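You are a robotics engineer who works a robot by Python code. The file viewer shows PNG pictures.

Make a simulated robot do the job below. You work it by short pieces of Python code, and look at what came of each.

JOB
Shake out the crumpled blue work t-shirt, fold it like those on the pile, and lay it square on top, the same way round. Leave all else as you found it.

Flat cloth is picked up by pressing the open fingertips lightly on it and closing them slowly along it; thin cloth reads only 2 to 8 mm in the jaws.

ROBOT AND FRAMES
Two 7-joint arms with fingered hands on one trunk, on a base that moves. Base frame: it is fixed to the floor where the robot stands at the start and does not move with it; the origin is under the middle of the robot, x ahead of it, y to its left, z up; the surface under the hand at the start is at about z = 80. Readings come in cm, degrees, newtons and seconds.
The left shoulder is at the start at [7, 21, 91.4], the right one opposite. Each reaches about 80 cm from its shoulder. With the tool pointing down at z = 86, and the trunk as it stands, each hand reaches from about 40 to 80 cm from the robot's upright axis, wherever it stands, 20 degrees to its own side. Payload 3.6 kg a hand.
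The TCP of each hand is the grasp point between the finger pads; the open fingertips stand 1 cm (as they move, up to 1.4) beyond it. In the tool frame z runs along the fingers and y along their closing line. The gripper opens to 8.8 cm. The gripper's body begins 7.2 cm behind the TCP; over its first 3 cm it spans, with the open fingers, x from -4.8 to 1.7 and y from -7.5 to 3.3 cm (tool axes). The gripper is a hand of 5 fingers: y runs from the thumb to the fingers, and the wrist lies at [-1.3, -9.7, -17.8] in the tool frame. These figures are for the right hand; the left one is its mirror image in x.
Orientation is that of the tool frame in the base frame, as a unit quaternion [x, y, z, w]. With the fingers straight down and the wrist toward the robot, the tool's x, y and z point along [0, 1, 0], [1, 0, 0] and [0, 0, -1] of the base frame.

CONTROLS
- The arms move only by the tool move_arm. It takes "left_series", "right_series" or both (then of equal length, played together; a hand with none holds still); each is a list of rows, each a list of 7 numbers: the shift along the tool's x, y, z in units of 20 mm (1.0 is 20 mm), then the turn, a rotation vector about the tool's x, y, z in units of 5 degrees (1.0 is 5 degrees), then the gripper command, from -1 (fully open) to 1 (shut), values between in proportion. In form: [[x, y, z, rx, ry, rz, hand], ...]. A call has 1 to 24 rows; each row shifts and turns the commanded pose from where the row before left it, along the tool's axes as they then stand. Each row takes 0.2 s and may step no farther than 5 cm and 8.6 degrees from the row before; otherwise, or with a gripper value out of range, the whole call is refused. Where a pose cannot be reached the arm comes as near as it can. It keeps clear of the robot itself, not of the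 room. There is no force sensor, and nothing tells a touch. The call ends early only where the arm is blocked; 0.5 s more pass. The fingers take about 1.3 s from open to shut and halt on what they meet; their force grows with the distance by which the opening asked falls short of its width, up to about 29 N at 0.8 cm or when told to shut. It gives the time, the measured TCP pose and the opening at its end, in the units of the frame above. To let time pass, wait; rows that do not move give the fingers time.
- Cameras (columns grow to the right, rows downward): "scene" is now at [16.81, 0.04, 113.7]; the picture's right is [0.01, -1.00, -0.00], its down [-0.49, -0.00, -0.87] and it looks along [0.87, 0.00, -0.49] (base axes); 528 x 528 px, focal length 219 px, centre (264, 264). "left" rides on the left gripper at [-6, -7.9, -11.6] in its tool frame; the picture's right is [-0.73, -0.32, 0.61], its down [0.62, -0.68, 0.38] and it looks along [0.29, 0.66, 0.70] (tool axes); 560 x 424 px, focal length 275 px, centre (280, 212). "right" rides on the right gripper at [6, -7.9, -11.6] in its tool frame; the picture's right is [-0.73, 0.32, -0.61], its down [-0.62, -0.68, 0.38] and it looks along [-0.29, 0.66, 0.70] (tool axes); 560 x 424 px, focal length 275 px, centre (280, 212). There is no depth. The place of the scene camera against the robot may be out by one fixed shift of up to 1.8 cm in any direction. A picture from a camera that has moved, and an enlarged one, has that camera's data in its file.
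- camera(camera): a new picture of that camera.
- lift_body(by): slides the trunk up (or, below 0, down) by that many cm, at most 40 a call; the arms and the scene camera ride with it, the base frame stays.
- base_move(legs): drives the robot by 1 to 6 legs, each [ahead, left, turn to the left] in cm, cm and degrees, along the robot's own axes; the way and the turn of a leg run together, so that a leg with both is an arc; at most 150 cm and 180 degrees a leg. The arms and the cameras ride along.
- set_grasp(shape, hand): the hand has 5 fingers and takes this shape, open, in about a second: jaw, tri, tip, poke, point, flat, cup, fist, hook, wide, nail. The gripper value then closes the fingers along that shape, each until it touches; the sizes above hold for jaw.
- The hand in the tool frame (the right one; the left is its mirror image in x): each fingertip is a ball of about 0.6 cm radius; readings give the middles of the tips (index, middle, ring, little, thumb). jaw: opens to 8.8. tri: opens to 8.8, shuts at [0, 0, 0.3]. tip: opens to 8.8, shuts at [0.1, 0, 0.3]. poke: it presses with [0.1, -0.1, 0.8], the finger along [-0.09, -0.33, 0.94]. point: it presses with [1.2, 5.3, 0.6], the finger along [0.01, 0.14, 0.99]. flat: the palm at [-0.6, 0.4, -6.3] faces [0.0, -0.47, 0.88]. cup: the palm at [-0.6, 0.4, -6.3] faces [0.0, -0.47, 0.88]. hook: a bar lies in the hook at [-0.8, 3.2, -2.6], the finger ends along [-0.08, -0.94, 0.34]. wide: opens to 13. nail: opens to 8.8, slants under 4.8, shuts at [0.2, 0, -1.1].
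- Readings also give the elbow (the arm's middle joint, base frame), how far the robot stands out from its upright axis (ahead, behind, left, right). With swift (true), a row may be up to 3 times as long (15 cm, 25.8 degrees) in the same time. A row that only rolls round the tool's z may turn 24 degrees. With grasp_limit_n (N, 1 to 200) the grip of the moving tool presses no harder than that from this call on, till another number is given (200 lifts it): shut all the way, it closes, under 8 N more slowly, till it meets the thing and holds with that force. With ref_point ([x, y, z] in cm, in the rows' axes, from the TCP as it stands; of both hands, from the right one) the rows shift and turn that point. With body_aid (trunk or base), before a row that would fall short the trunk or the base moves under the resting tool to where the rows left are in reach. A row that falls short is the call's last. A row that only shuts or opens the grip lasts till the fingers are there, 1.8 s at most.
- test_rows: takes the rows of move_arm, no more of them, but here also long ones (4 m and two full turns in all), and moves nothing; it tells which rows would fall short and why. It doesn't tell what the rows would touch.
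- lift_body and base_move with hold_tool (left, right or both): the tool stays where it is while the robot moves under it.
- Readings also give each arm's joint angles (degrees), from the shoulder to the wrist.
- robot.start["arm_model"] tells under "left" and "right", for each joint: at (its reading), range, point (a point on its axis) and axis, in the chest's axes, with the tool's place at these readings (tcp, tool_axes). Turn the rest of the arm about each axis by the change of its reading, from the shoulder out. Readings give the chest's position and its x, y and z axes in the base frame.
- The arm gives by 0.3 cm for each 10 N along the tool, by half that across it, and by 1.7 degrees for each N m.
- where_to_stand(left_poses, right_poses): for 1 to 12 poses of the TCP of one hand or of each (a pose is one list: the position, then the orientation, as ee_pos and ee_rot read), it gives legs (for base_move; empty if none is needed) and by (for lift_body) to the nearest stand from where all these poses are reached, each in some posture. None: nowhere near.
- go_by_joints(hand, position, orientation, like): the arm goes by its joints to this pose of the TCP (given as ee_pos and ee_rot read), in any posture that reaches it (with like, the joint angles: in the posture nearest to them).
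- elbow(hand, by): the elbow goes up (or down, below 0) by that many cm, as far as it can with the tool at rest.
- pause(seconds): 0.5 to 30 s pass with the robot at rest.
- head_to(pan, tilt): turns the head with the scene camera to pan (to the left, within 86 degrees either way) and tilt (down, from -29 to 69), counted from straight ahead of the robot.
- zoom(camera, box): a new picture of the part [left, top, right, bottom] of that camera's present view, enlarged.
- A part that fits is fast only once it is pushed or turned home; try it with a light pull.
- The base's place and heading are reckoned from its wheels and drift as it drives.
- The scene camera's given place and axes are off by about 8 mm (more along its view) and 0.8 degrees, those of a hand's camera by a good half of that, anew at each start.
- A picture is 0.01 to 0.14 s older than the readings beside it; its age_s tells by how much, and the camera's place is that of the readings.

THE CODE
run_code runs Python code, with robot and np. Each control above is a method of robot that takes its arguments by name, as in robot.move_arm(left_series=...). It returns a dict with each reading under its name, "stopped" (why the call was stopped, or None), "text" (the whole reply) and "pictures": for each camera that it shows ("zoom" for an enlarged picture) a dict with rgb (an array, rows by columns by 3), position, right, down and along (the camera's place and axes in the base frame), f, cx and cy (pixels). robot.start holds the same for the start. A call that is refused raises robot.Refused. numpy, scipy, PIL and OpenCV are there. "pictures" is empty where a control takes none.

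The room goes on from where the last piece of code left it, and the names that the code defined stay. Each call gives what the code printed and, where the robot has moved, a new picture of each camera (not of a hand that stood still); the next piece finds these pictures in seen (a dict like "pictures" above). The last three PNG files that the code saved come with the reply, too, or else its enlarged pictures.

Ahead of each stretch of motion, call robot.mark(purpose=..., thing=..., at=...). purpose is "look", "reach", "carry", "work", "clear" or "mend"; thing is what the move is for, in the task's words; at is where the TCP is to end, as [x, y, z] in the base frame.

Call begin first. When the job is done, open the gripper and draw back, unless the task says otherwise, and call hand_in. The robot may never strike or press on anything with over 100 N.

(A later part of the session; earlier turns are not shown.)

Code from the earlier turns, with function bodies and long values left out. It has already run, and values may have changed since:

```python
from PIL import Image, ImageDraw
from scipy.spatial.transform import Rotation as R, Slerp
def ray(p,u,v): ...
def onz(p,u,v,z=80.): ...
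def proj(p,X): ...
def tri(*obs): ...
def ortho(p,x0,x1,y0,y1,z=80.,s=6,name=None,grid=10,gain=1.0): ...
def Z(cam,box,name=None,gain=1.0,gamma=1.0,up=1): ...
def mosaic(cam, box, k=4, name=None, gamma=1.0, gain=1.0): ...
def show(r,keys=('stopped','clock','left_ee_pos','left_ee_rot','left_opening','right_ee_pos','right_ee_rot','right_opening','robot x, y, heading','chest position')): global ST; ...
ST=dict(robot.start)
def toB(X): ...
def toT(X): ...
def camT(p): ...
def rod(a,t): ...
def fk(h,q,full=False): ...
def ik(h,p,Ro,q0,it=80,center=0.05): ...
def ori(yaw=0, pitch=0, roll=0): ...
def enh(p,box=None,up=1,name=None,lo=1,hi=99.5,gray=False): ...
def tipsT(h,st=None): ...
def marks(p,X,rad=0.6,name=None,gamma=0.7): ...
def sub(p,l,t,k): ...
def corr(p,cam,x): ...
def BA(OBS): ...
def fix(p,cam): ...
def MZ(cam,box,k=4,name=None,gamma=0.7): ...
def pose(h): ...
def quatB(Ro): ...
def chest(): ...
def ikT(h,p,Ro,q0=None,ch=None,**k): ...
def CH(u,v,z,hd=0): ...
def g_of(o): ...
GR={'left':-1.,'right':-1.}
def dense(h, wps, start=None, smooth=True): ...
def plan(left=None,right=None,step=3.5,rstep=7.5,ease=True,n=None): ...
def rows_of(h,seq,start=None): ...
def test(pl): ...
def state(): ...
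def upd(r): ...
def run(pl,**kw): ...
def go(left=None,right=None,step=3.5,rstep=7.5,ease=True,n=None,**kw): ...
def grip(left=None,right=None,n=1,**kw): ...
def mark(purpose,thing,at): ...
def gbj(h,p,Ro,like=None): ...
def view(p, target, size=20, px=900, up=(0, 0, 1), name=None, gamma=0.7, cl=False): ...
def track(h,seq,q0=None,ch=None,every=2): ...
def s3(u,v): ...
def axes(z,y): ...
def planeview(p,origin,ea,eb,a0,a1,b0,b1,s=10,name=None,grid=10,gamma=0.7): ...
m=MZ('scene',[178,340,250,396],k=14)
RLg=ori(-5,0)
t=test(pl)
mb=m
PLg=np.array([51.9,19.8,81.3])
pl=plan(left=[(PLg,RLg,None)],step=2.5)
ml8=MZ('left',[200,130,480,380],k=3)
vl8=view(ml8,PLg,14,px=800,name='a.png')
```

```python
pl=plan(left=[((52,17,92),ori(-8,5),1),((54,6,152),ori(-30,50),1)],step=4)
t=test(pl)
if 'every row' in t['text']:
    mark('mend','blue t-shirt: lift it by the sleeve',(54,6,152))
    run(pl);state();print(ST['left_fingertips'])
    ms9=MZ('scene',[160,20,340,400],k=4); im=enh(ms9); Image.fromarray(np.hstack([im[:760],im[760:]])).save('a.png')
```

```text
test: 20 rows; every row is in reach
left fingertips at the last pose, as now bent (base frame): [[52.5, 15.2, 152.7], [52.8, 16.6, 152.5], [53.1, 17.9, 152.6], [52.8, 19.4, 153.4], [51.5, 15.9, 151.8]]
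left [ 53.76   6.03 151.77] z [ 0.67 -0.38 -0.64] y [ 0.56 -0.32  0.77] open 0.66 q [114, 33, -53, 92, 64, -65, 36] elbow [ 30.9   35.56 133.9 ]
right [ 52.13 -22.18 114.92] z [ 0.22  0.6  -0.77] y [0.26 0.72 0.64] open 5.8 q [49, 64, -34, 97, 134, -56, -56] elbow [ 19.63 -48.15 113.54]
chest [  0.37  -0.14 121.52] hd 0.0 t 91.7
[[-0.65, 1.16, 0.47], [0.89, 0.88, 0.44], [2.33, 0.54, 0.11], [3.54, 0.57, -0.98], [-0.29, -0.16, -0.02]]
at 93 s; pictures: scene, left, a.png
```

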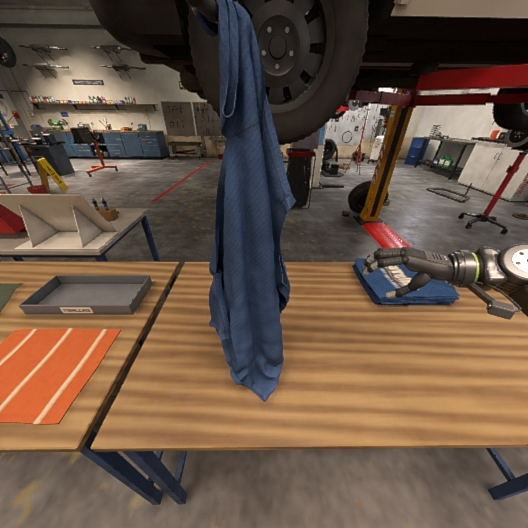

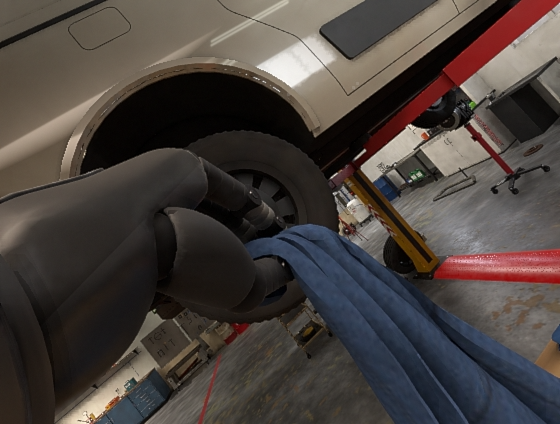

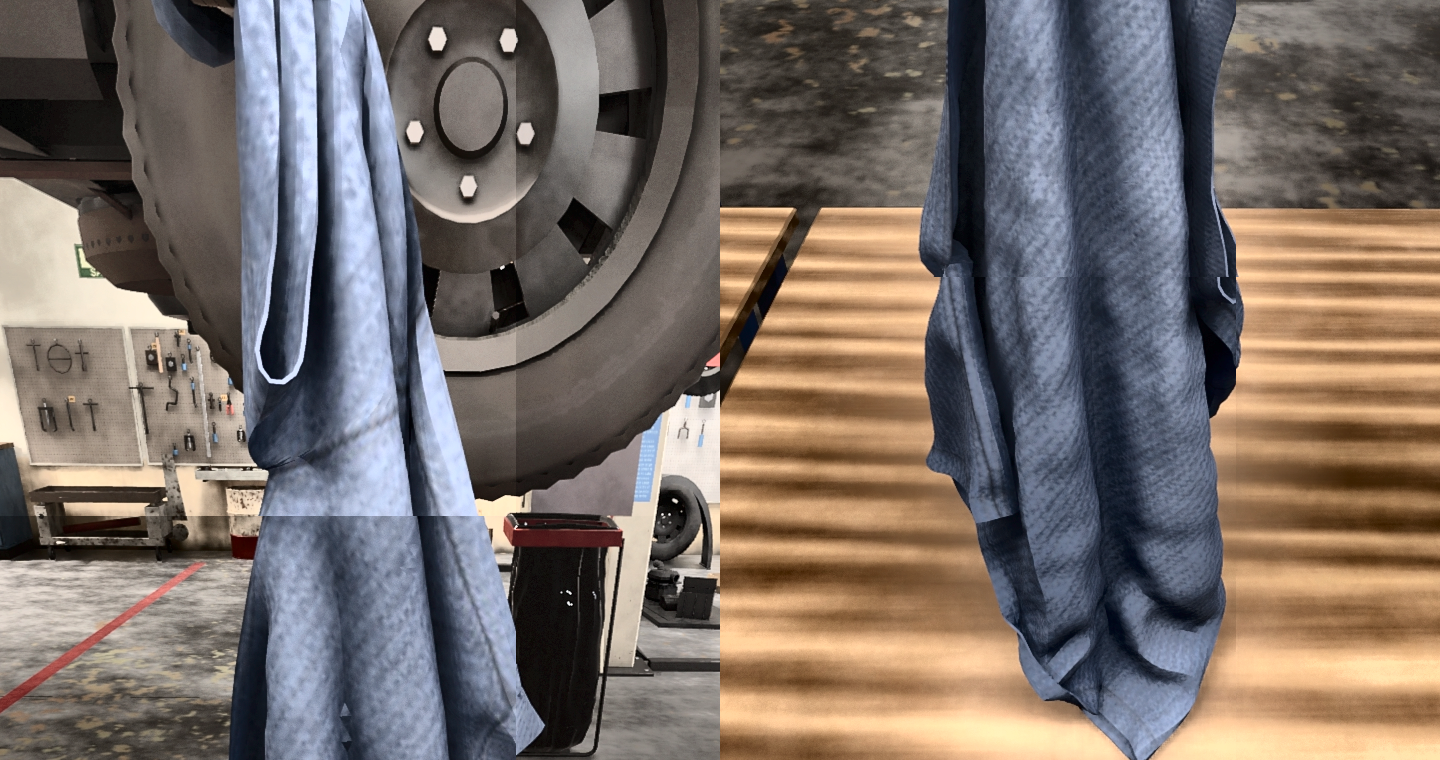

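```python
mr9=MZ('right',[0,0,400,424],k=3); vr9=view(mr9,(55,3,110),75,px=1200,name='b.png',cl=True)
ms9=MZ('scene',[190,190,310,410],k=6); enh(ms9,name='a.png')
for o in [ori(-60,40),ori(-90,30),ori(-120,20),ori(-135,0),ori(-100,50)]:
    print(ikT('left',(54,6,152),o,ST['left_joint angles']),ikT('left',(50,8,148),o,ST['left_joint angles']))
```

```text
(array([118.54,  28.77, -57.28,  62.99, 112.34, -66.01, -10.02]), np.float64(3.900913593212918e-14), np.float64(2.3517775283904887e-14)) (array([113.09,  40.48, -55.98,  83.48, 111.88, -62.01,  -1.93]), np.float64(1.4210854715202004e-14), np.float64(1.2184978354023694e-14))
(array([131.48,  20.4 , -92.41,  36.37, 164.  , -81.  , -47.82]), np.float64(1.9113171501267774), np.float64(8.370054862872779)) (array([131.1 ,  29.5 , -92.29,  51.3 , 164.  , -81.  , -46.51]), np.float64(0.5260434872603287), np.float64(2.565661563897601))
(array([128.5 ,  24.36, -87.43,  48.  , 164.  , -81.  , -60.23]), np.float64(5.881110525000082), np.float64(28.43657657619262)) (array([127.57,  31.75, -87.37,  60.65, 164.  , -81.  , -58.97]), np.float64(4.5808907122995635), np.float64(23.25369196140533))
(array([ 143.1 ,   21.66, -108.88,   54.57,  164.  ,  -81.  ,  -81.92]), np.float64(7.662097623105971), np.float64(39.01976928218432)) (array([ 144.88,   27.75, -110.11,   66.32,  164.  ,  -81.  ,  -80.55]), np.float64(6.427603466147592), np.float64(33.60367121709827))
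(array([123.08,  21.35, -86.91,  33.19, 164.  , -81.  , -56.49]), np.float64(5.67445727510247), np.float64(17.827854002404038)) (array([113.51,  29.66, -67.66,  50.69, 164.  , -81.  , -49.81]), np.float64(0.11148365956606622), np.float64(0.5431918354380851))
at 95 s; pictures: b.png, a.png
```

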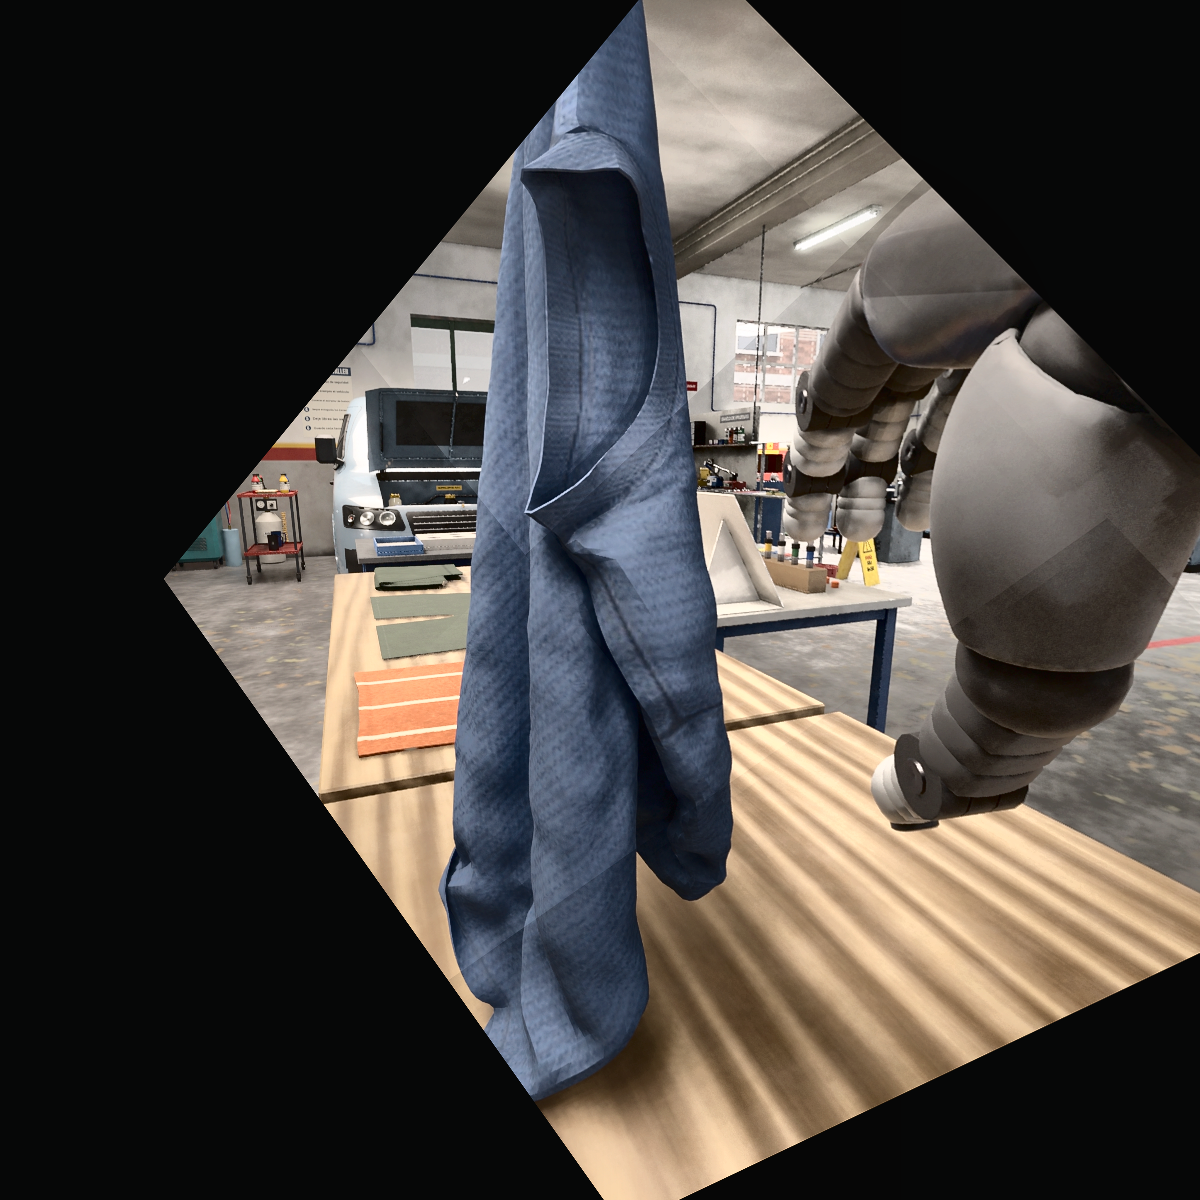

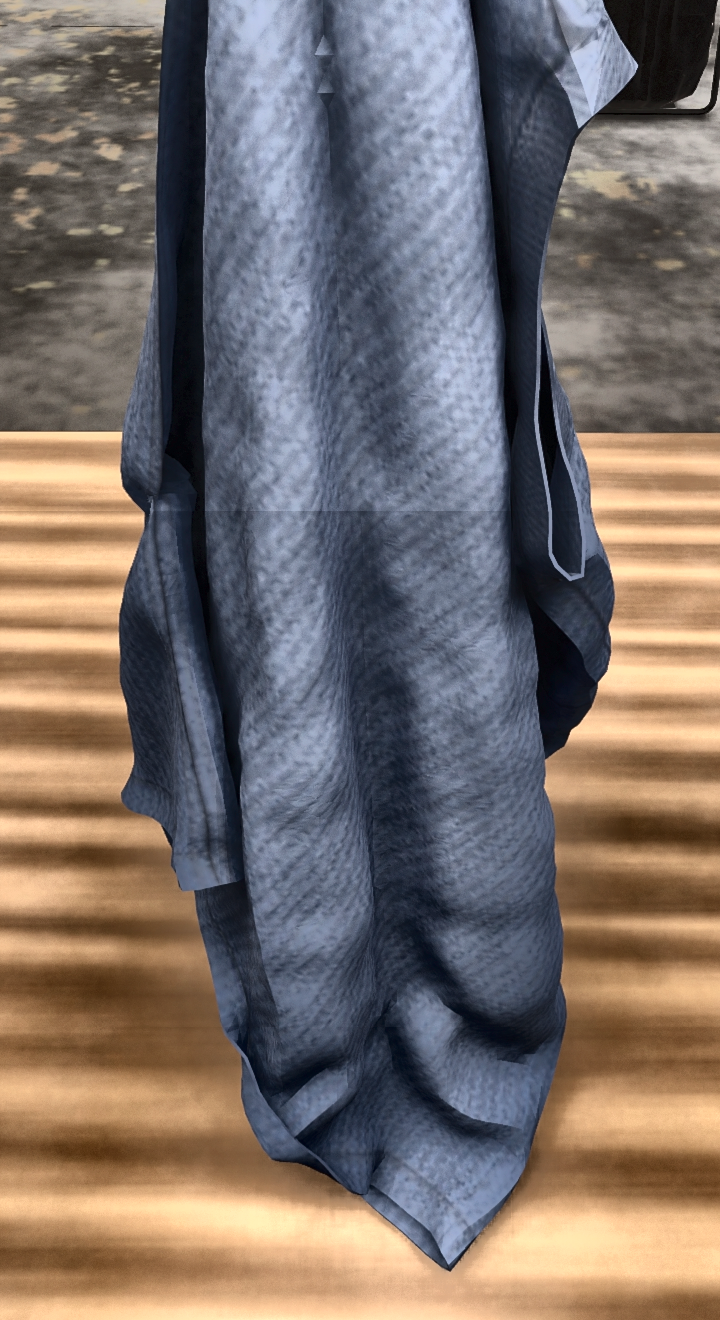

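```python
o,d=ray(ms9,210,885);Lp=pose('left')[0]
for t in range(45,70,4): X=o+d*t;print(t,X,round(np.linalg.norm(X-Lp),1))
for o_ in [ori(0,50),ori(20,50),ori(20,70),ori(40,70),ori(30,80,0)]:
    print(ikT('left',(56,6,155),o_,ST['left_joint angles']),ikT('left',(56,20,155),o_,ST['left_joint angles']))
for o_ in [ori(30,60),ori(60,60),axes((.5,.7,-.5),(1,-.5,0))]:
    print(ikT('right',(44,-4,106),o_,ST['right_joint angles']))
```

```text
45 [ 43.62   8.86 107.67] 45.3
49 [ 45.99   9.51 104.51] 48.0
53 [ 48.36  10.17 101.36] 50.9
57 [50.72 10.83 98.2 ] 53.9
61 [53.09 11.49 95.04] 57.0
65 [55.46 12.15 91.89] 60.2
69 [57.83 12.81 88.73] 63.5
(array([143.64,  23.2 , -92.03,  80.85,  60.89, -71.12,  63.19]), np.float64(4.081757258616412e-14), np.float64(2.3263967349730513e-14)) (array([138.09,  42.52, -83.74,  87.04,  61.48, -68.85,  48.38]), np.float64(2.6586074758753436e-14), np.float64(2.7644631454734153e-15))
(array([ 154.16,    9.08, -110.69,   71.02,   67.62,  -79.88,   73.6 ]), np.float64(3.019806626980426e-14), np.float64(3.3585414322266067e-14)) (array([ 150.66,   32.2 , -103.84,   84.16,   58.28,  -79.1 ,   64.88]), np.float64(3.117493601007525e-14), np.float64(1.6973798884485078e-14))
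(array([ 154.23,   12.76, -114.82,   87.66,   44.49,  -81.  ,   90.77]), np.float64(1.6758116906701664e-14), np.float64(1.1245140602542778e-14)) (array([139.94,  39.44, -95.42,  99.86,  28.59, -81.  ,  73.44]), np.float64(2.4613922385709617e-14), np.float64(3.24055166041177e-14))
(array([ 163.86,  -11.6 , -141.05,   70.87,   71.27,  -81.  ,   93.47]), np.float64(3.061317943962309e-14), np.float64(1.493102836192252e-14)) (array([ 165.59,   13.33, -138.73,   89.81,   53.01,  -81.  ,   95.05]), np.float64(1.9131948672901813e-14), np.float64(2.0068014735358542e-14))
(array([ 163.76,   -2.  , -135.76,   86.03,   50.64,  -81.  ,  105.06]), np.float64(1.020439314654103e-14), np.float64(2.5003404966899087e-14)) (array([ 161.72,   25.49, -132.11,  100.8 ,   31.31,  -81.  ,   99.25]), np.float64(1.2809491335957507e-14), np.float64(3.0832429542342224e-14))
(array([ 40.51,  52.82, -76.75, 140.66, 135.14,  52.5 , -90.16]), np.float64(2.7974095480984613e-14), np.float64(1.7166711609841273e-14))
(array([ 10.02,  42.31, -26.66, 127.67,  95.58, -18.71, -46.99]), np.float64(4.910751253383369e-14), np.float64(4.974369389917457e-14))
(array([  -2.65,   -6.51,  -26.01,  144.  ,  164.  ,   74.95, -110.85]), np.float64(0.8657482585575231), np.float64(2.2733917693492165))
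at 95 s; pictures: none, as the robot has not moved
```

```python
RH=axes((.9,.35,-.35),(.35,-.94,0))
for p in [(44,-12,110),(52,-6,108),(52,-15,108)]:
    for q0 in ([30,20,-30,110,-60,-50,80],[30,20,-30,110,120,50,-100],ST['right_joint angles']):
        print(p,ikT('right',p,RH,q0))
pl=plan(left=[((57,0,155),None,1),((60,-6,156),ori(-25,50),1)],right=[((47,-24,112),ori(30,45),g_of(5)),((45,-16,111),RH,None)],step=3.5,rstep=8)
track('right',pl['right']);track('left',pl['left'],every=6);t=test(pl)
```

```text
(44, -12, 110) (array([ -4.88, -14.67, -31.81, 144.  , -56.33, -74.36,  94.64]), np.float64(1.3042360677489429), np.float64(2.7159786974473827))
(44, -12, 110) (array([ -6.15, -16.63, -31.26, 144.  , 123.42,  72.34, -86.73]), np.float64(1.3019452591902199), np.float64(2.7132779858040066))
(44, -12, 110) (array([ -6.15, -16.63, -31.26, 144.  , 123.42,  72.34, -86.73]), np.float64(1.3019452591903506), np.float64(2.7132779858037916))
(52, -6, 108) (array([  6.41, -15.69, -30.41, 126.26, -53.91, -73.12, 103.08]), np.float64(2.774758085844075e-14), np.float64(5.2167148686930814e-14))
(52, -6, 108) (array([  6.26, -15.91, -30.32, 126.26, 125.99,  72.9 , -77.08]), np.float64(1.464821375527116e-14), np.float64(3.0576707226211936e-14))
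(52, -6, 108) (array([  6.26, -15.91, -30.32, 126.26, 125.99,  72.9 , -77.08]), np.float64(3.692088357856443e-14), np.float64(2.927884518518448e-14))
(52, -15, 108) (array([  5.22,  -8.75, -16.42, 135.13, -37.46, -71.65,  94.29]), np.float64(3.0664673470028113e-14), np.float64(5.299933056711029e-14))
(52, -15, 108) (array([  5.35,  -8.28, -16.65, 135.13, 142.56,  71.95, -85.27]), np.float64(3.666359205665212e-14), np.float64(1.6581026743439363e-14))
(52, -15, 108) (array([  5.35,  -8.28, -16.65, 135.13, 142.56,  71.95, -85.27]), np.float64(3.342195448792534e-14), np.float64(4.152155712840781e-14))
r 0 [ 52. -22. 115.] [ 46.  68. -33. 101. 135. -51. -56.] 0.0 0.0
r 2 [ 49. -23. 113.] [ 28.  84. -28. 118. 142. -24. -58.] 0.0 0.0
r 4 [ 47. -24. 112.] [ 42.  95. -52. 132. 161.   3. -75.] 0.0 0.0
r 6 [ 47. -24. 112.] [ 47.  96. -61. 139. 156.  20. -63.] 0.0 0.0
r 8 [ 46. -24. 112.] [ 48.  95. -66. 144. 155.  35. -52.] 0.0 0.0
r 10 [ 46. -23. 111.] [ 46.  90. -67. 144. 153.  44. -41.] 1.4 2.8
r 12 [ 45. -22. 111.] [ 42.  82. -66. 144. 153.  57. -35.] 2.9 4.8
r 14 [ 45. -20. 111.] [ 37.  66. -61. 144. 155.  77. -36.] 4.1 4.7
r 16 [ 45. -18. 111.] [  7.  15. -26. 144. 143.  81. -76.] 3.6 5.1
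r 18 [ 45. -16. 111.] [  3.  -7. -25. 144. 132.  81. -84.] 2.4 4.3
l 0 [ 54.   5. 152.] [115.  32. -54.  91.  64. -65.  36.] 0.0 0.0
l 6 [ 57.  -1. 155.] [120.  18. -57.  73.  61. -62.  33.] 0.0 0.0
l 12 [ 59.  -5. 156.] [122.  10. -59.  63.  58. -60.  34.] 0.0 0.0
l 18 [ 60.  -6. 156.] [123.   6. -61.  58.  56. -60.  35.] 0.0 0.0
test: 19 rows; right hand would fall short: row 10, 11, 12, 13, 14, 15, 16, 17, 18, 19 (row 10: joint 4 at its end (1 is at the shoulder); short by 0.5 cm and 8.0 degrees; the last pose is in reach with the trunk moved by 10.0 cm; with body_aid the robot looks for a place from which the rows are in reach)
left fingertips at the last pose, as now bent (base frame): [[60.9, 4.4, 156.8], [61.1, 5.9, 156.6], [61.0, 7.4, 156.5], [60.5, 8.8, 157.3], [59.9, 5.0, 156.1]]
right fingertips at the last pose, as now bent (base frame): [[49.4, -10.2, 111.4], [48.9, -10.4, 110.0], [48.3, -10.9, 108.8], [47.1, -11.6, 108.1
at 95 s; pictures: scene
```

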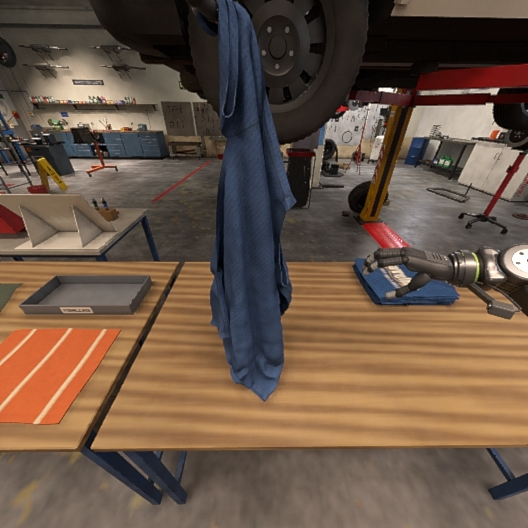

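```python
c=CH(0.3,0,136.5)
for o_ in [ori(0,50),ori(20,50),ori(20,70),ori(40,60)]:
    print(ikT('left',(60,0,156),o_,ST['left_joint angles'],c),ikT('left',(62,10,156),o_,ST['left_joint angles'],c))
for RH in [axes((.9,.35,-.35),(.35,-.94,0)),axes((.7,.6,-.5),(.65,-.75,0)),axes((.5,.75,-.5),(.85,-.5,0))]:
  for p in [(45,-14,112),(53,-4,109)]:
    print(p,ikT('right',p,RH,[30,20,-30,110,-60,-50,80],c))
```

```text
(array([ 134.18,   18.6 , -101.3 ,   93.77,   45.59,  -71.76,   86.91]), np.float64(2.040878629308206e-14), np.float64(9.747758281318451e-15)) (array([125.6 ,  34.78, -92.54,  98.86,  40.62, -68.42,  75.1 ]), np.float64(1.8115356374411762e-14), np.float64(1.6177349356019668e-14))
(array([ 146.68,    0.84, -119.61,   81.66,   62.54,  -79.69,   97.37]), np.float64(7.140866117879973e-14), np.float64(6.414724006121016e-14)) (array([ 142.54,   18.74, -116.38,   91.31,   51.27,  -78.84,   92.78]), np.float64(3.03543989777123e-14), np.float64(3.0978346481061654e-14))
(array([ 152.32,   -6.51, -133.89,   91.15,   49.85,  -81.  ,  118.89]), np.float64(2.5618982671915014e-14), np.float64(5.2533812857466e-14)) (array([ 148.67,   12.47, -133.28,  100.59,   34.7 ,  -81.  ,  116.14]), np.float64(6.204547701064548e-14), np.float64(5.347333858089392e-14))
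(array([ 153.65,  -23.  , -145.05,   68.37,   83.05,  -81.  ,  103.89]), np.float64(0.23850095193998752), np.float64(1.3857493596057553)) (array([ 152.93,   -7.59, -144.28,   81.13,   69.55,  -81.  ,  108.68]), np.float64(3.5704330589399866e-14), np.float64(1.246667185754877e-14))
(45, -14, 112) (array([-19.47,  -0.3 , -22.24, 134.24, -51.07, -54.01, 117.27]), np.float64(2.95110562224397e-14), np.float64(2.7186400127152015e-14))
(53, -4, 109) (array([ -1.08,  -7.8 , -31.84, 107.6 , -62.62, -58.78, 130.75]), np.float64(2.3832327871173822e-14), np.float64(1.7975731297937376e-14))
(45, -14, 112) (array([-16.13,  10.28, -13.82, 139.72, -15.07, -56.98,  91.91]), np.float64(2.5864145986817697e-14), np.float64(4.858473869005015e-14))
(53, -4, 109) (array([  1.24,   1.32, -28.04, 116.06, -30.45, -56.35, 103.09]), np.float64(1.7404671430534633e-14), np.float64(1.0303093548415971e-14))
(45, -14, 112) (array([-13.62,  27.23, -10.22, 137.63,   9.31, -49.22,  86.72]), np.float64(5.81604295168777e-14), np.float64(2.464122736101778e-14))
(53, -4, 109) (array([  4.74,  12.58, -26.57, 116.79,  -5.64, -49.41,  90.42]), np.float64(1.2306961192854808e-14), np.float64(1.2756101719538593e-14))
at 95 s; pictures: none, as the robot has not moved
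```

```python
def jpath(h,q1,n,ch=None,q0=None):
    c,Rc=ch or chest();q0=np.array(q0 if q0 is not None else ST[h+'_joint angles']);out=[]
    for s_ in np.linspace(0,1,n+1)[1:]:
        p,Ro=fk(h,q0+(np.array(q1)-q0)*s_);out.append((c+Rc@p,Rc@Ro))
    return out
mark('reach','hem corner of the blue t-shirt',(45,-16,112))
upd(robot.lift_body(by=15,hold_tool='both'));state()
RH=axes((.7,.6,-.5),(.65,-.75,0));PH=np.array([46,-17,112.])
q1=ikT('right',PH,RH,[-10,10,-14,135,-15,-57,92])[0]
jp=jpath('right',q1,3);print([x[0] for x in jp])
Lp,LR=pose('left');L2=np.array([60,1,156.]);sl=Slerp([0,1],R.from_matrix([LR,ori(10,50)]))
pl=plan(left=[(Lp+(L2-Lp)*s_,sl(s_).as_matrix(),1) for s_ in(1/3,2/3,1)],right=[(jp[0][0],jp[0][1],g_of(5)),(jp[1][0],jp[1][1],None),(PH,RH,None)],step=3.5,rstep=8)
track('right',pl['right']);t=test(pl)
if 'every row' in t['text']:
    run(pl);state();print(ST['left_fingertips'])
```

```text
left [ 53.76   6.07 151.75] z [ 0.67 -0.38 -0.64] y [ 0.56 -0.32  0.77] open 0.66 q [96, 45, -57, 117, 48, -58, 52] elbow [ 30.1   41.26 140.44]
right [ 52.18 -22.17 114.82] z [ 0.22  0.6  -0.77] y [0.26 0.72 0.64] open 5.8 q [31, 59, -34, 91, 136, -53, -78] elbow [ 18.48 -46.76 122.92]
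chest [  0.27  -0.06 136.13] hd 0.0 t 97.8
[array([ 45.39, -12.48, 105.88]), array([ 45.09,  -9.06, 105.53]), array([ 45.99, -17.  , 112.  ])]
r 0 [ 51. -21. 114.] [ 31.  59. -36.  93. 135. -51. -76.] 0.0 0.0
r 2 [ 48. -17. 110.] [ 30.  61. -45. 102. 127. -40. -61.] 0.0 0.0
r 4 [ 46. -13. 106.] [ 37.  60. -59. 107. 112. -32. -34.] 0.0 0.0
r 6 [ 45. -11. 106.] [ 43.  61. -69. 112.  90. -22.   0.] 0.0 0.0
r 8 [ 45. -10. 106.] [ 35.  59. -62. 119.  50. -25.  48.] 0.0 0.0
r 10 [ 45.  -9. 106.] [ 22.  54. -50. 124.  29. -37.  72.] 0.0 0.0
r 12 [ 45. -10. 106.] [  9.  49. -39. 128.  11. -41.  88.] 0.0 0.0
r 14 [ 45. -11. 108.] [ -2.  43. -30. 132.  -1. -47. 100.] 0.0 0.0
r 16 [ 46. -14. 110.] [ -8.  36. -23. 136.  -9. -54. 108.] 0.0 0.0
r 18 [ 46. -17. 112.] [-10.  32. -18. 139. -13. -60. 113.] 0.0 0.0
test: 19 rows; every row is in reach
left fingertips at the last pose, as now bent (base frame): [[60.0, 11.9, 156.8], [59.3, 13.3, 156.6], [58.3, 14.4, 156.5], [57.2, 15.2, 157.3], [58.8, 11.8, 156.1]]
right fingertips at the last pose, as now bent (base frame): [[51.3, -10.0, 112.5], [50.9, -10.5, 111.2], [50.4, -11.3, 110.2], [49.5, -12.5, 109.6], [45.4, -5.7, 112.1]]
left [ 59.96   1.13 156.21] z [ 0.75  0.14 -0.64] y [0.63 0.11 0.77] open 0.65 q [136, 14, -103, 90, 47, -81, 89] elbow [ 28.47  25.7  158.05]
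right [ 45.96 -17.13 112.22] z [ 0.67  0.57 -0.48] y [ 0.65 -0.76 -0.  ] open 4.87 q [-11, 29, -16, 139, -12, -60, 110] elbow [  4.15 -35.34 109.1 ]
chest [  0.39  -0.28 136.28] hd 0.0 t 102.7
[[-0.65, 1.16, 0.47], [0.89, 0.88, 0.44], [2.33, 0.54, 0.11], [3.54, 0.57, -0.98], [-0.16, -0.14, 0.02]]
at 103 s; pictures: scene, right, left
```

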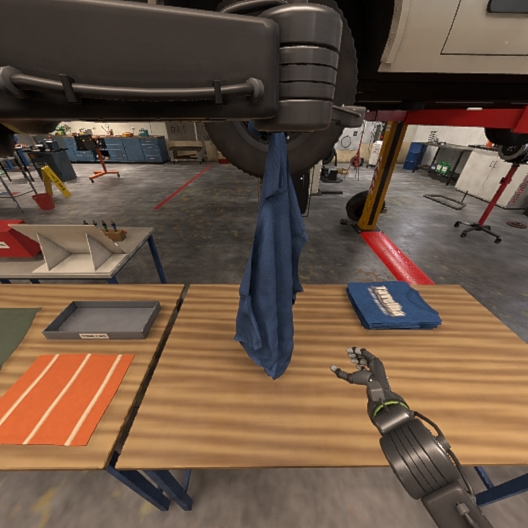

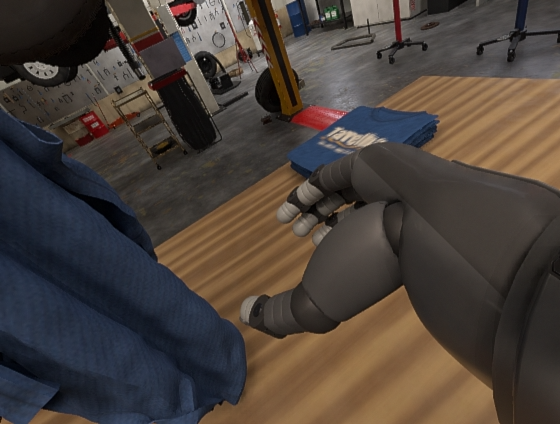

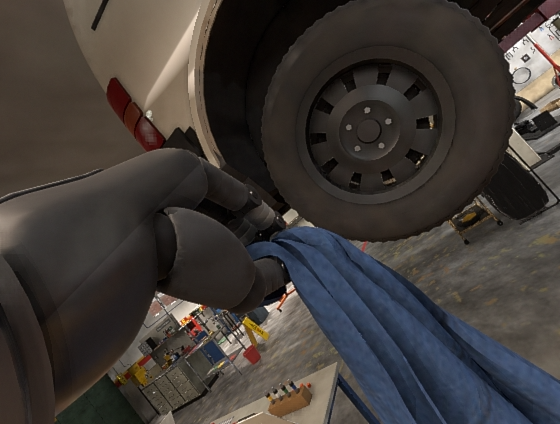

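```python
ms10=MZ('scene',[225,265,313,385],k=8); enh(ms10,name='a.png')
mr10=MZ('right',[0,280,140,424],k=6); enh(mr10,name='b.png')
print({k:ms10[k] for k in('position',)},mr10['position'])
```

```text
{'position': array([ 16.92,   1.46, 158.08])} [ 34.99 -15.51 122.94]
at 104 s; pictures: a.png, b.png
```

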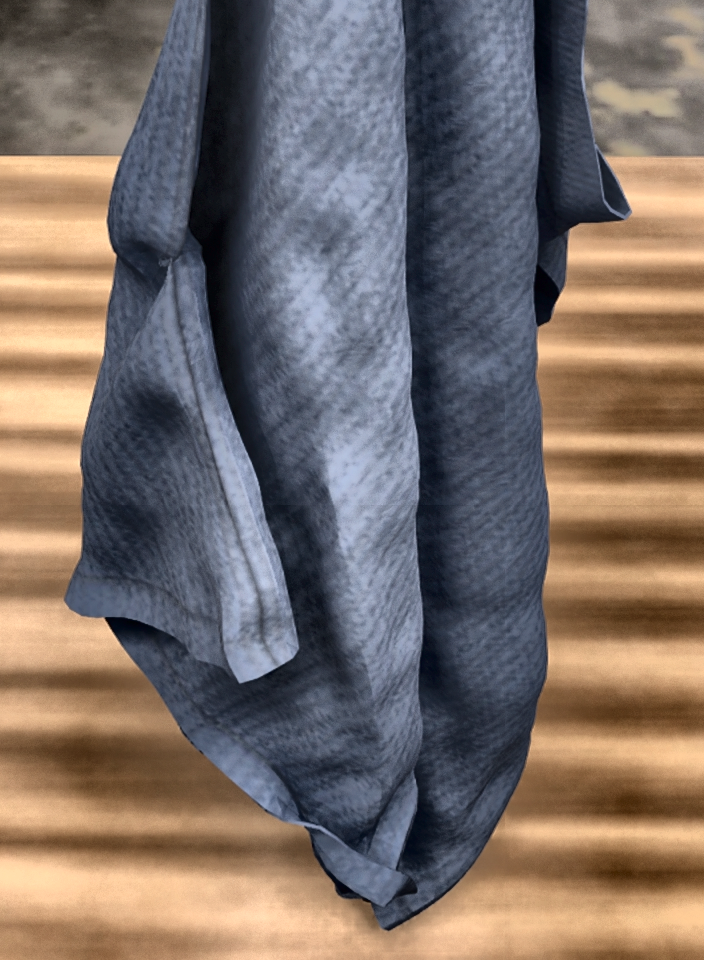

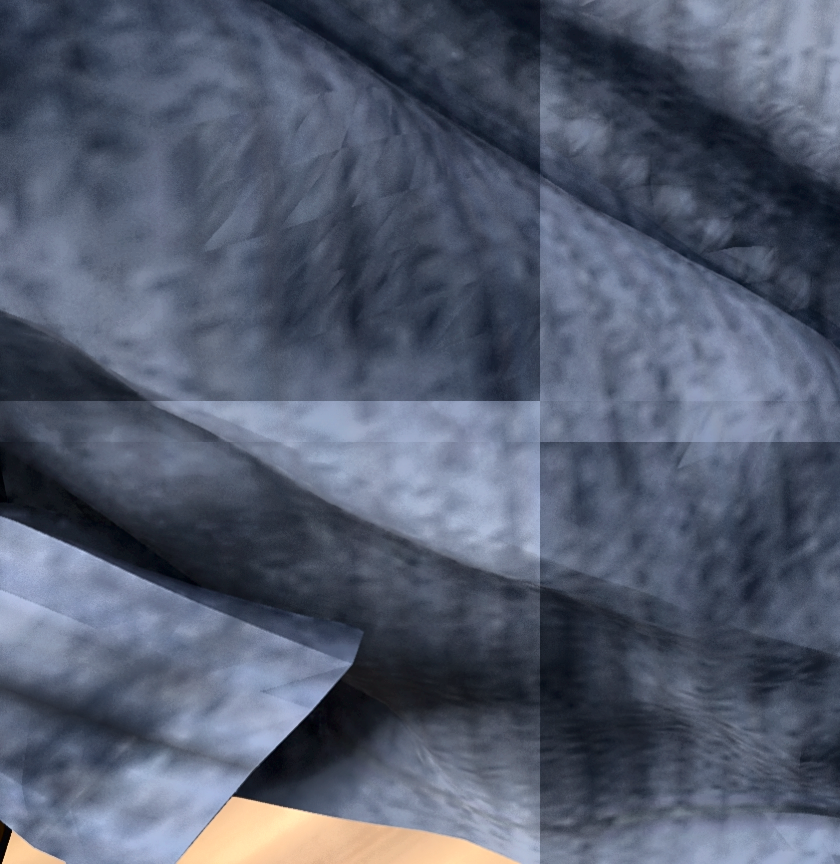

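```python
print(tri((ms10,297,652),(mr10,354,664)),tri((ms10,272,668),(mr10,255,770)),tri((ms10,241,683),(mr10,170,872)))
print(tri((ms10,264,630),(mr10,90,720)))
Xa=tri((ms10,272,668),(mr10,255,770))[0]
for uv in [(66,600),(150,625),(225,668),(172,262),(230,510)]:
    o,d=ray(ms10,*uv);print(uv,[(o+d*(u_-o[0])/d[0]).round(1) for u_ in(48,52,56,60)])
print(np.linalg.norm(Xa-pose('left')[0]))
```

```text
(array([ 53.09,   1.79, 106.47]), [0.11, 0.11]) (array([ 52.24,   2.62, 106.76]), [0.08, 0.08]) (array([ 51.75,   3.63, 106.63]), [0.08, 0.08])
(array([ 52.34,   2.86, 108.7 ]), [0.12, 0.12])
(66, 600) [array([ 48. ,   8.3, 115.8]), array([ 52. ,   9.2, 110.4]), array([ 56. ,  10.1, 105. ]), array([60. , 10.9, 99.5])]
(150, 625) [array([ 48. ,   6. , 114.8]), array([ 52. ,   6.6, 109.2]), array([ 56. ,   7.1, 103.6]), array([60. ,  7.7, 98. ])]
(225, 668) [array([ 48. ,   3.9, 112.8]), array([ 52. ,   4.2, 106.9]), array([ 56. ,   4.5, 101.1]), array([60. ,  4.8, 95.3])]
(172, 262) [array([ 48. ,   4.8, 128.8]), array([ 52. ,   5.3, 125.1]), array([ 56. ,   5.7, 121.3]), array([ 60. ,   6.1, 117.6])]
(230, 510) [array([ 48. ,   3.6, 119.8]), array([ 52. ,   3.9, 114.9]), array([ 56. ,   4.2, 109.9]), array([ 60. ,   4.4, 105. ])]
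50.07496298086526
at 104 s; pictures: none, as the robot has not moved
```

```python
RH=axes((.62,.72,-.3),(.76,-.65,0));PA=np.array([54.0,5.2,110.2])
pl=plan(right=[((46.5,-6,112.5),None,g_of(4.2)),(PA-6*RH[:,2],RH,None)],step=3)
track('right',pl['right']);t=test(pl)
if 'every row' in t['text']:
    mark('reach','hem corner of the blue t-shirt',PA)
    run(pl);state();print(tipsT('right'))
    mr11=MZ('right',[60,100,360,424],k=3); vr11=view(mr11,PA,22,px=900,name='a.png',cl=True)
    ms11=MZ('scene',[225,295,313,385],k=8); enh(ms11,name='b.png')
```

```text
r 0 [ 46. -16. 112.] [-10.  27. -19. 139. -15. -62. 109.] 0.0 0.0
r 2 [ 46. -10. 112.] [ -5.  18. -28. 137. -24. -66. 108.] 0.0 0.0
r 4 [ 47.  -5. 112.] [ -3.  11. -35. 132. -31. -66. 108.] 0.0 0.0
r 6 [ 49.  -0. 112.] [  1.   8. -37. 122. -31. -53. 114.] 0.0 0.0
r 7 [ 50.   1. 112.] [  2.   8. -37. 119. -31. -50. 115.] 0.0 0.0
test: 8 rows; every row is in reach
right fingertips at the last pose, as now bent (base frame): [[52.0, 9.2, 112.4], [51.8, 8.8, 111.0], [51.6, 8.1, 109.8], [51.0, 6.9, 108.9], [46.5, 12.1, 111.9]]
left [ 60.11   0.99 156.23] z [ 0.76  0.14 -0.64] y [0.63 0.11 0.77] open 0.65 q [136, 14, -103, 90, 47, -81, 89] elbow [ 28.47  25.7  158.05]
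right [ 50.25   1.01 111.94] z [ 0.62  0.72 -0.3 ] y [ 0.76 -0.65  0.  ] open 4.19 q [5, 12, -41, 119, -32, -52, 122] elbow [ 12.25 -25.79 106.39]
chest [  0.28  -0.03 136.47] hd 0.0 t 106.4
[[ 52.58  -0.36 112.39]
 [ 52.33  -0.72 111.01]
 [ 51.87  -1.22 109.8 ]
 [ 51.19  -2.43 108.82]
 [ 48.36   2.88 111.85]]
at 106 s; pictures: scene, right, a.png, b.png
```

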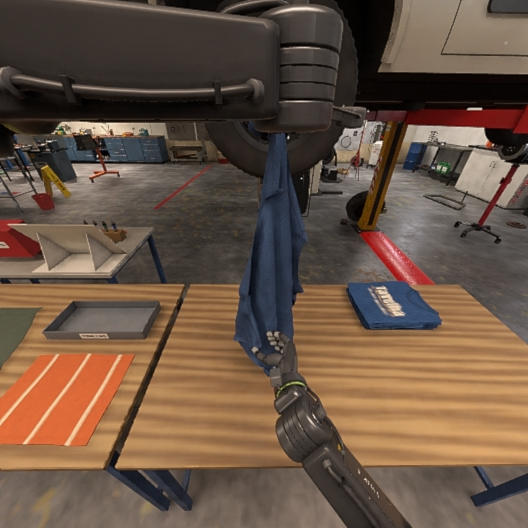

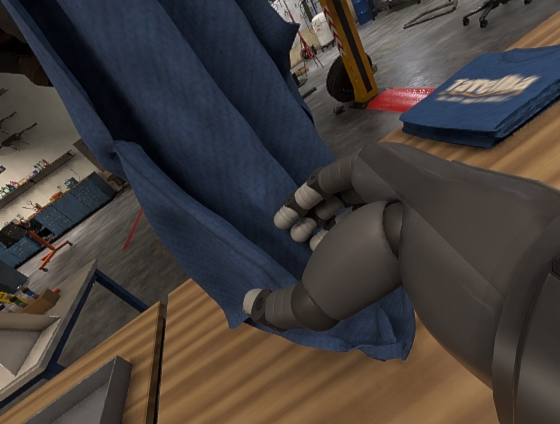

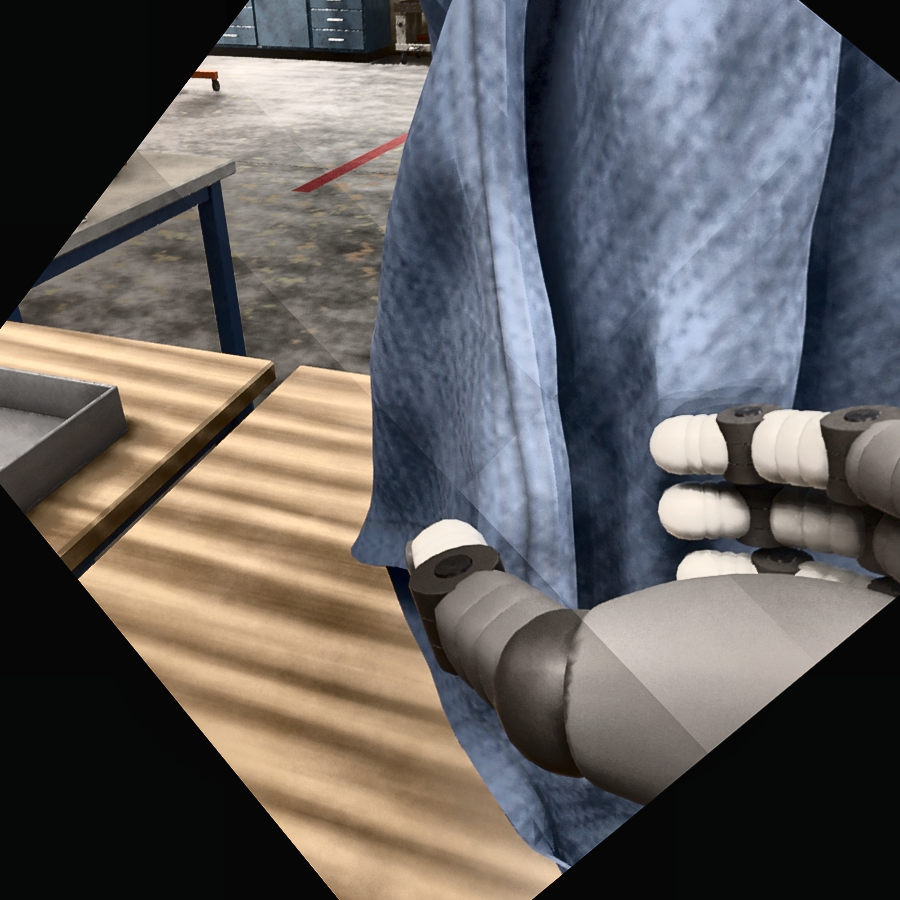

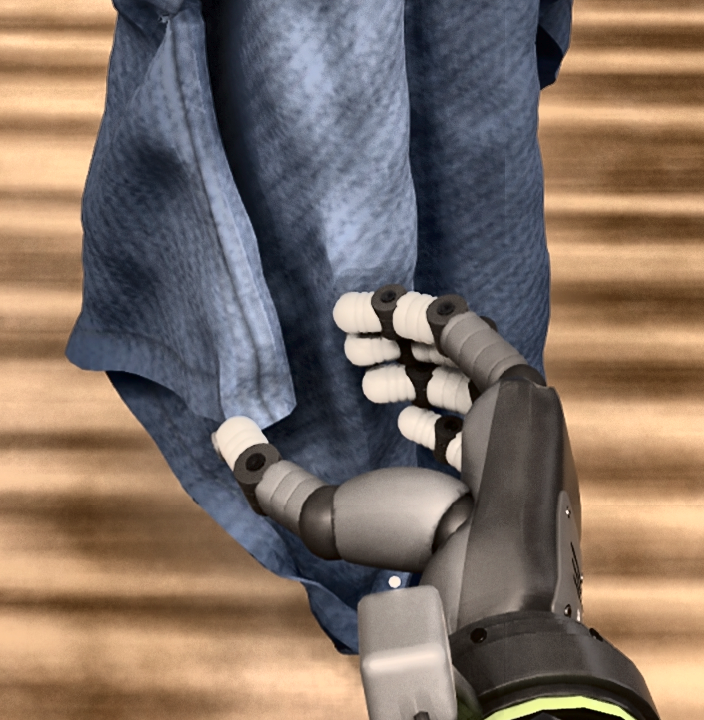

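```python
print(tri((vr11,353,552),(ms11,65,355)),tri((vr11,400,568),(ms11,130,378)))
PA=np.array([53.7,5.4,109.9])
pl=plan(right=[(PA,RH,g_of(3.6))],step=2)
run(pl)
mr11=MZ('right',[120,130,360,400],k=3); vr11=view(mr11,PA,16,px=800,name='a.png',cl=True)
ms11=MZ('scene',[225,295,313,385],k=8); enh(ms11,name='b.png');print(tipsT('right'))
```

```text
(array([ 58.74,  10.68, 101.73]), [0.09, 0.09]) (array([ 56.46,   7.88, 103.58]), [0.13, 0.13])
[[ 55.67   4.29 110.32]
 [ 55.47   3.94 108.97]
 [ 55.13   3.31 107.81]
 [ 54.31   2.16 106.82]
 [ 51.85   7.24 109.82]]
at 110 s; pictures: scene, right, a.png, b.png
```

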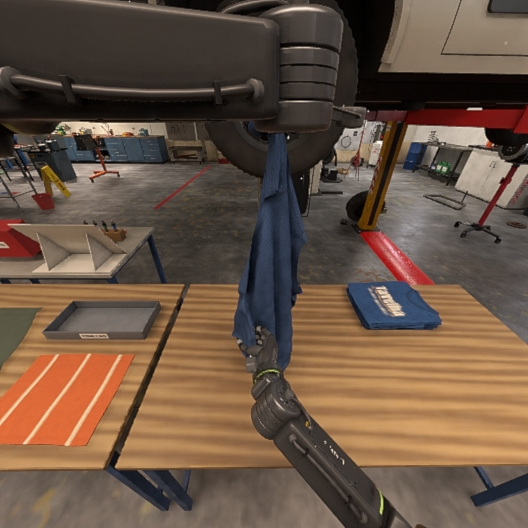

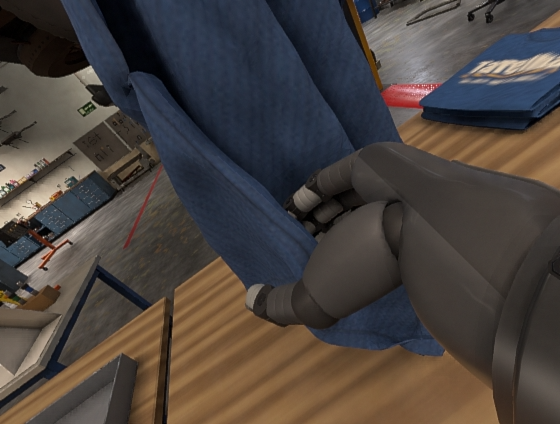

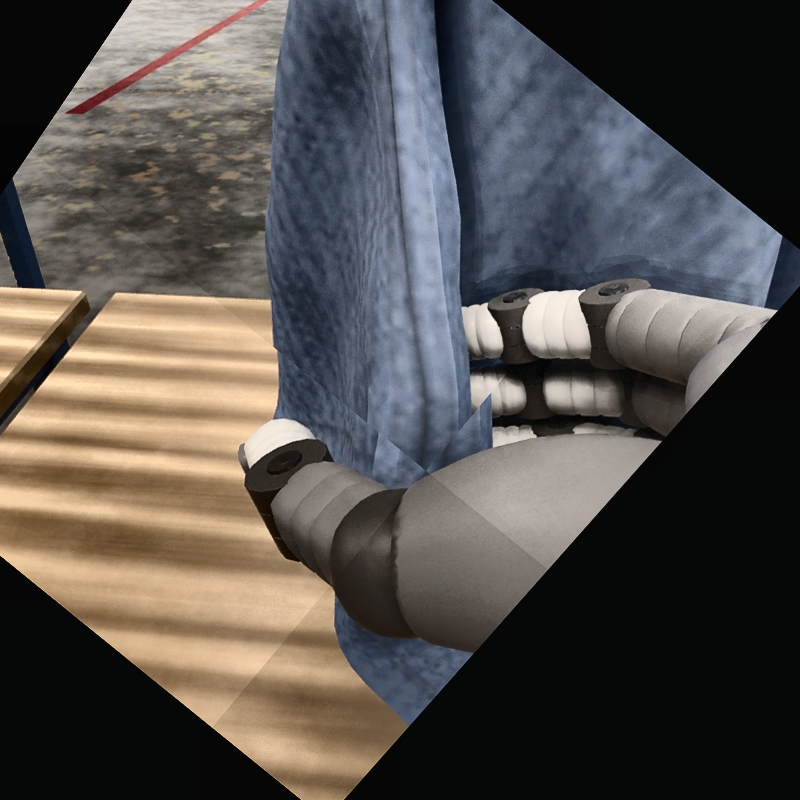

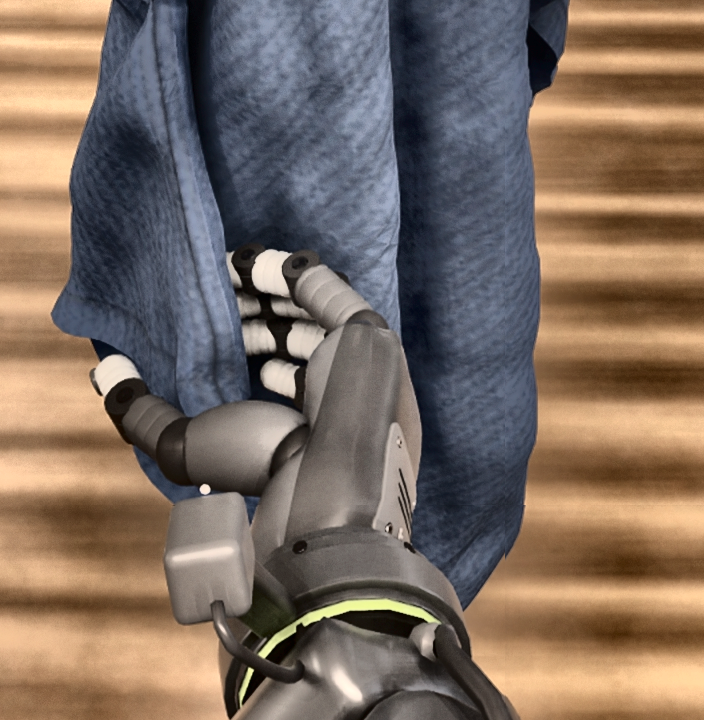

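```python
run({'right':[(PA,RH,g) for g in(0.45,0.7,1,1)]},grasp_limit_n=14);print(ST['right_opening'],ST['right_fingertips'])
L3=np.array([54,24,160.]);R3=np.array([56,-22.5,150.])
pl=plan(left=[((61,5,157),ori(5,50),1),((59,15,159),ori(-5,48),1),(L3,ori(-15,45),1)],
        right=[((48,-3,115),axes((.5,.75,-.45),(.85,-.5,0)),1),((50,-16,130),axes((.45,.6,-.65),(.9,-.1,.3)),1),(R3,ori(15,40,20),1)],step=4)
print(np.round([np.linalg.norm(a[0]-b[0]) for a,b in zip(pl['left'],pl['right'])]))
print(ori(15,40,20))
track('right',pl['right'],every=3);t=test(pl)
```

```text
0.63 [[0.53, 0.86, 0.3], [-0.84, 0.66, 0.31], [-2.3, 0.33, -0.03], [-3.63, 0.48, -0.98], [0.04, -0.41, -0.04]]
[47. 46. 45. 44. 43. 43. 43. 43. 43. 44. 44. 45. 46. 47. 48.]
[[-0.24  0.8   0.55]
 [ 0.91 -0.01  0.42]
 [ 0.34  0.6  -0.72]]
r 0 [ 53.   4. 110.] [ 13.  11. -47. 110. -33. -53. 128.] 0.0 0.0
r 3 [ 48.  -4. 116.] [ 16.  32. -42. 134.  -8. -64. 113.] 0.0 0.0
r 6 [ 49. -12. 124.] [ 27.  54. -33. 140.  17. -59. 100.] 0.0 0.0
r 9 [ 51. -18. 134.] [ 46.  68. -30. 135.  44. -53.  81.] 0.0 0.0
r 12 [ 54. -22. 145.] [ 68.  63. -32. 121.  61. -61.  58.] 0.0 0.0
r 14 [ 56. -22. 150.] [ 78.  57. -33. 111.  63. -67.  47.] 0.0 0.0
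test: 15 rows; every row is in reach
left fingertips at the last pose, as now bent (base frame): [[49.6, 32.9, 160.5], [49.5, 34.4, 160.3], [49.1, 35.9, 160.2], [48.5, 37.1, 161.0], [48.4, 33.4, 159.8]]
right fingertips at the last pose, as now bent (base frame): [[60.1, -11.3, 150.4], [60.5, -12.5, 149.8], [60.5, -13.9, 149.3], [60.7, -15.5, 149.6], [59.1, -12.0, 149.8]]
at 113 s; pictures: scene, right
```

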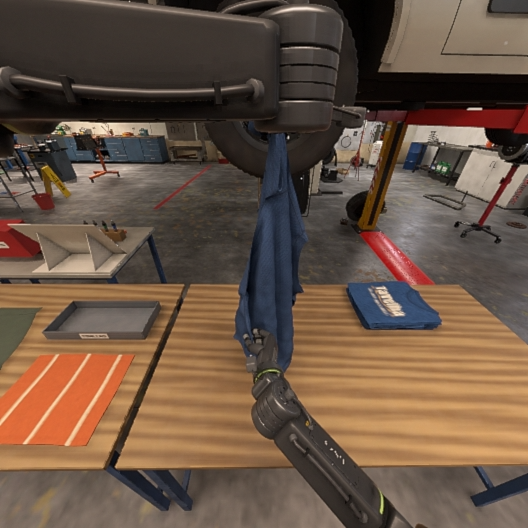

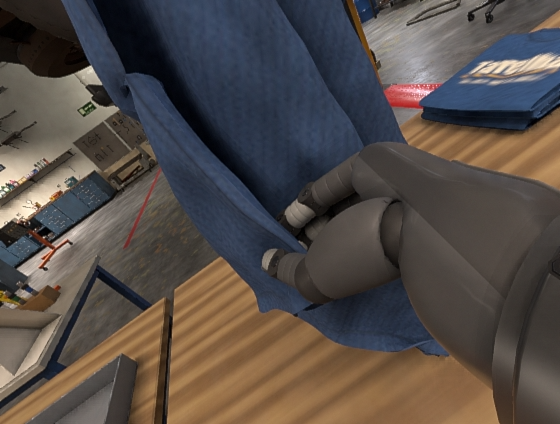

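```python
RR3=ori(15,20,8)
pl=plan(left=[((61,5,157),ori(5,50),1),((59,15,159),ori(-5,48),1),(L3,ori(-15,45),1)],
        right=[((48,-3,115),axes((.5,.7,-.55),(.85,-.5,0)),1),((50,-16,130),axes((.35,.5,-.8),(.9,-.1,.3)),1),(R3,RR3,1)],step=4)
track('right',pl['right'],every=3);t=test(pl)
if 'every row' in t['text']:
    mark('work','blue t-shirt: spread it between the hands',R3)
    run(pl);state();print(ST['left_fingertips'],ST['right_fingertips'])
    ms12=MZ('scene',[80,80,450,400],k=3)
    a=(L3-R3)*[1,1,0];a/=np.linalg.norm(a)
    planeview(ms12,(55,0,0),a,(0,0,1),-35,45,80,165,s=12,name='a.png')
```

```text
r 0 [ 53.   4. 110.] [ 14.  11. -47. 110. -33. -54. 127.] 0.0 0.0
r 3 [ 48.  -4. 116.] [ 18.  29. -42. 135.  -6. -73. 107.] 0.0 0.0
r 6 [ 49. -12. 124.] [ 33.  49. -32. 139.  27. -71.  89.] 0.0 0.0
r 9 [ 51. -18. 134.] [ 54.  58. -28. 130.  57. -73.  64.] 0.0 0.0
r 12 [ 54. -22. 145.] [ 84.  55. -41. 109.  72. -81.  42.] 0.0 0.0
r 14 [ 56. -22. 150.] [102.  52. -55.  95.  79. -81.  32.] 0.0 0.0
test: 15 rows; every row is in reach
left fingertips at the last pose, as now bent (base frame): [[49.6, 32.9, 160.5], [49.5, 34.4, 160.2], [49.1, 35.8, 160.2], [48.5, 37.1, 161.0], [48.5, 33.4, 159.8]]
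right fingertips at the last pose, as now bent (base frame): [[60.0, -11.1, 150.1], [60.5, -12.5, 149.8], [60.6, -14.0, 149.7], [61.1, -15.3, 150.5], [59.1, -12.0, 149.9]]
left [ 54.    24.05 159.81] z [ 0.68 -0.19 -0.71] y [ 0.68 -0.18  0.71] open 0.65 q [144, 62, -101, 103, 80, -49, 38] elbow [ 16.87  46.94 149.81]
right [ 56.15 -22.74 149.86] z [ 0.29  0.22 -0.93] y [0.92 0.2  0.33] open 0.26 q [111, 55, -67, 94, 85, -74, 32] elbow [ 24.9  -44.82 144.65]
chest [  0.3   -0.01 136.51] hd 0.0 t 116.9
[[-0.65, 1.16, 0.47], [0.89, 0.88, 0.44], [2.33, 0.54, 0.11], [3.54, 0.57, -0.98], [-0.4, -0.22, -0.02]] [[0.5, 0.81, 0.44], [-0.94, 0.59, 0.28], [-2.3, 0.01, -0.01], [-3.57, 0.22, -0.98], [0.04, -0.39, 0.12]]
at 119 s; pictures: scene, right, left, a.png
```

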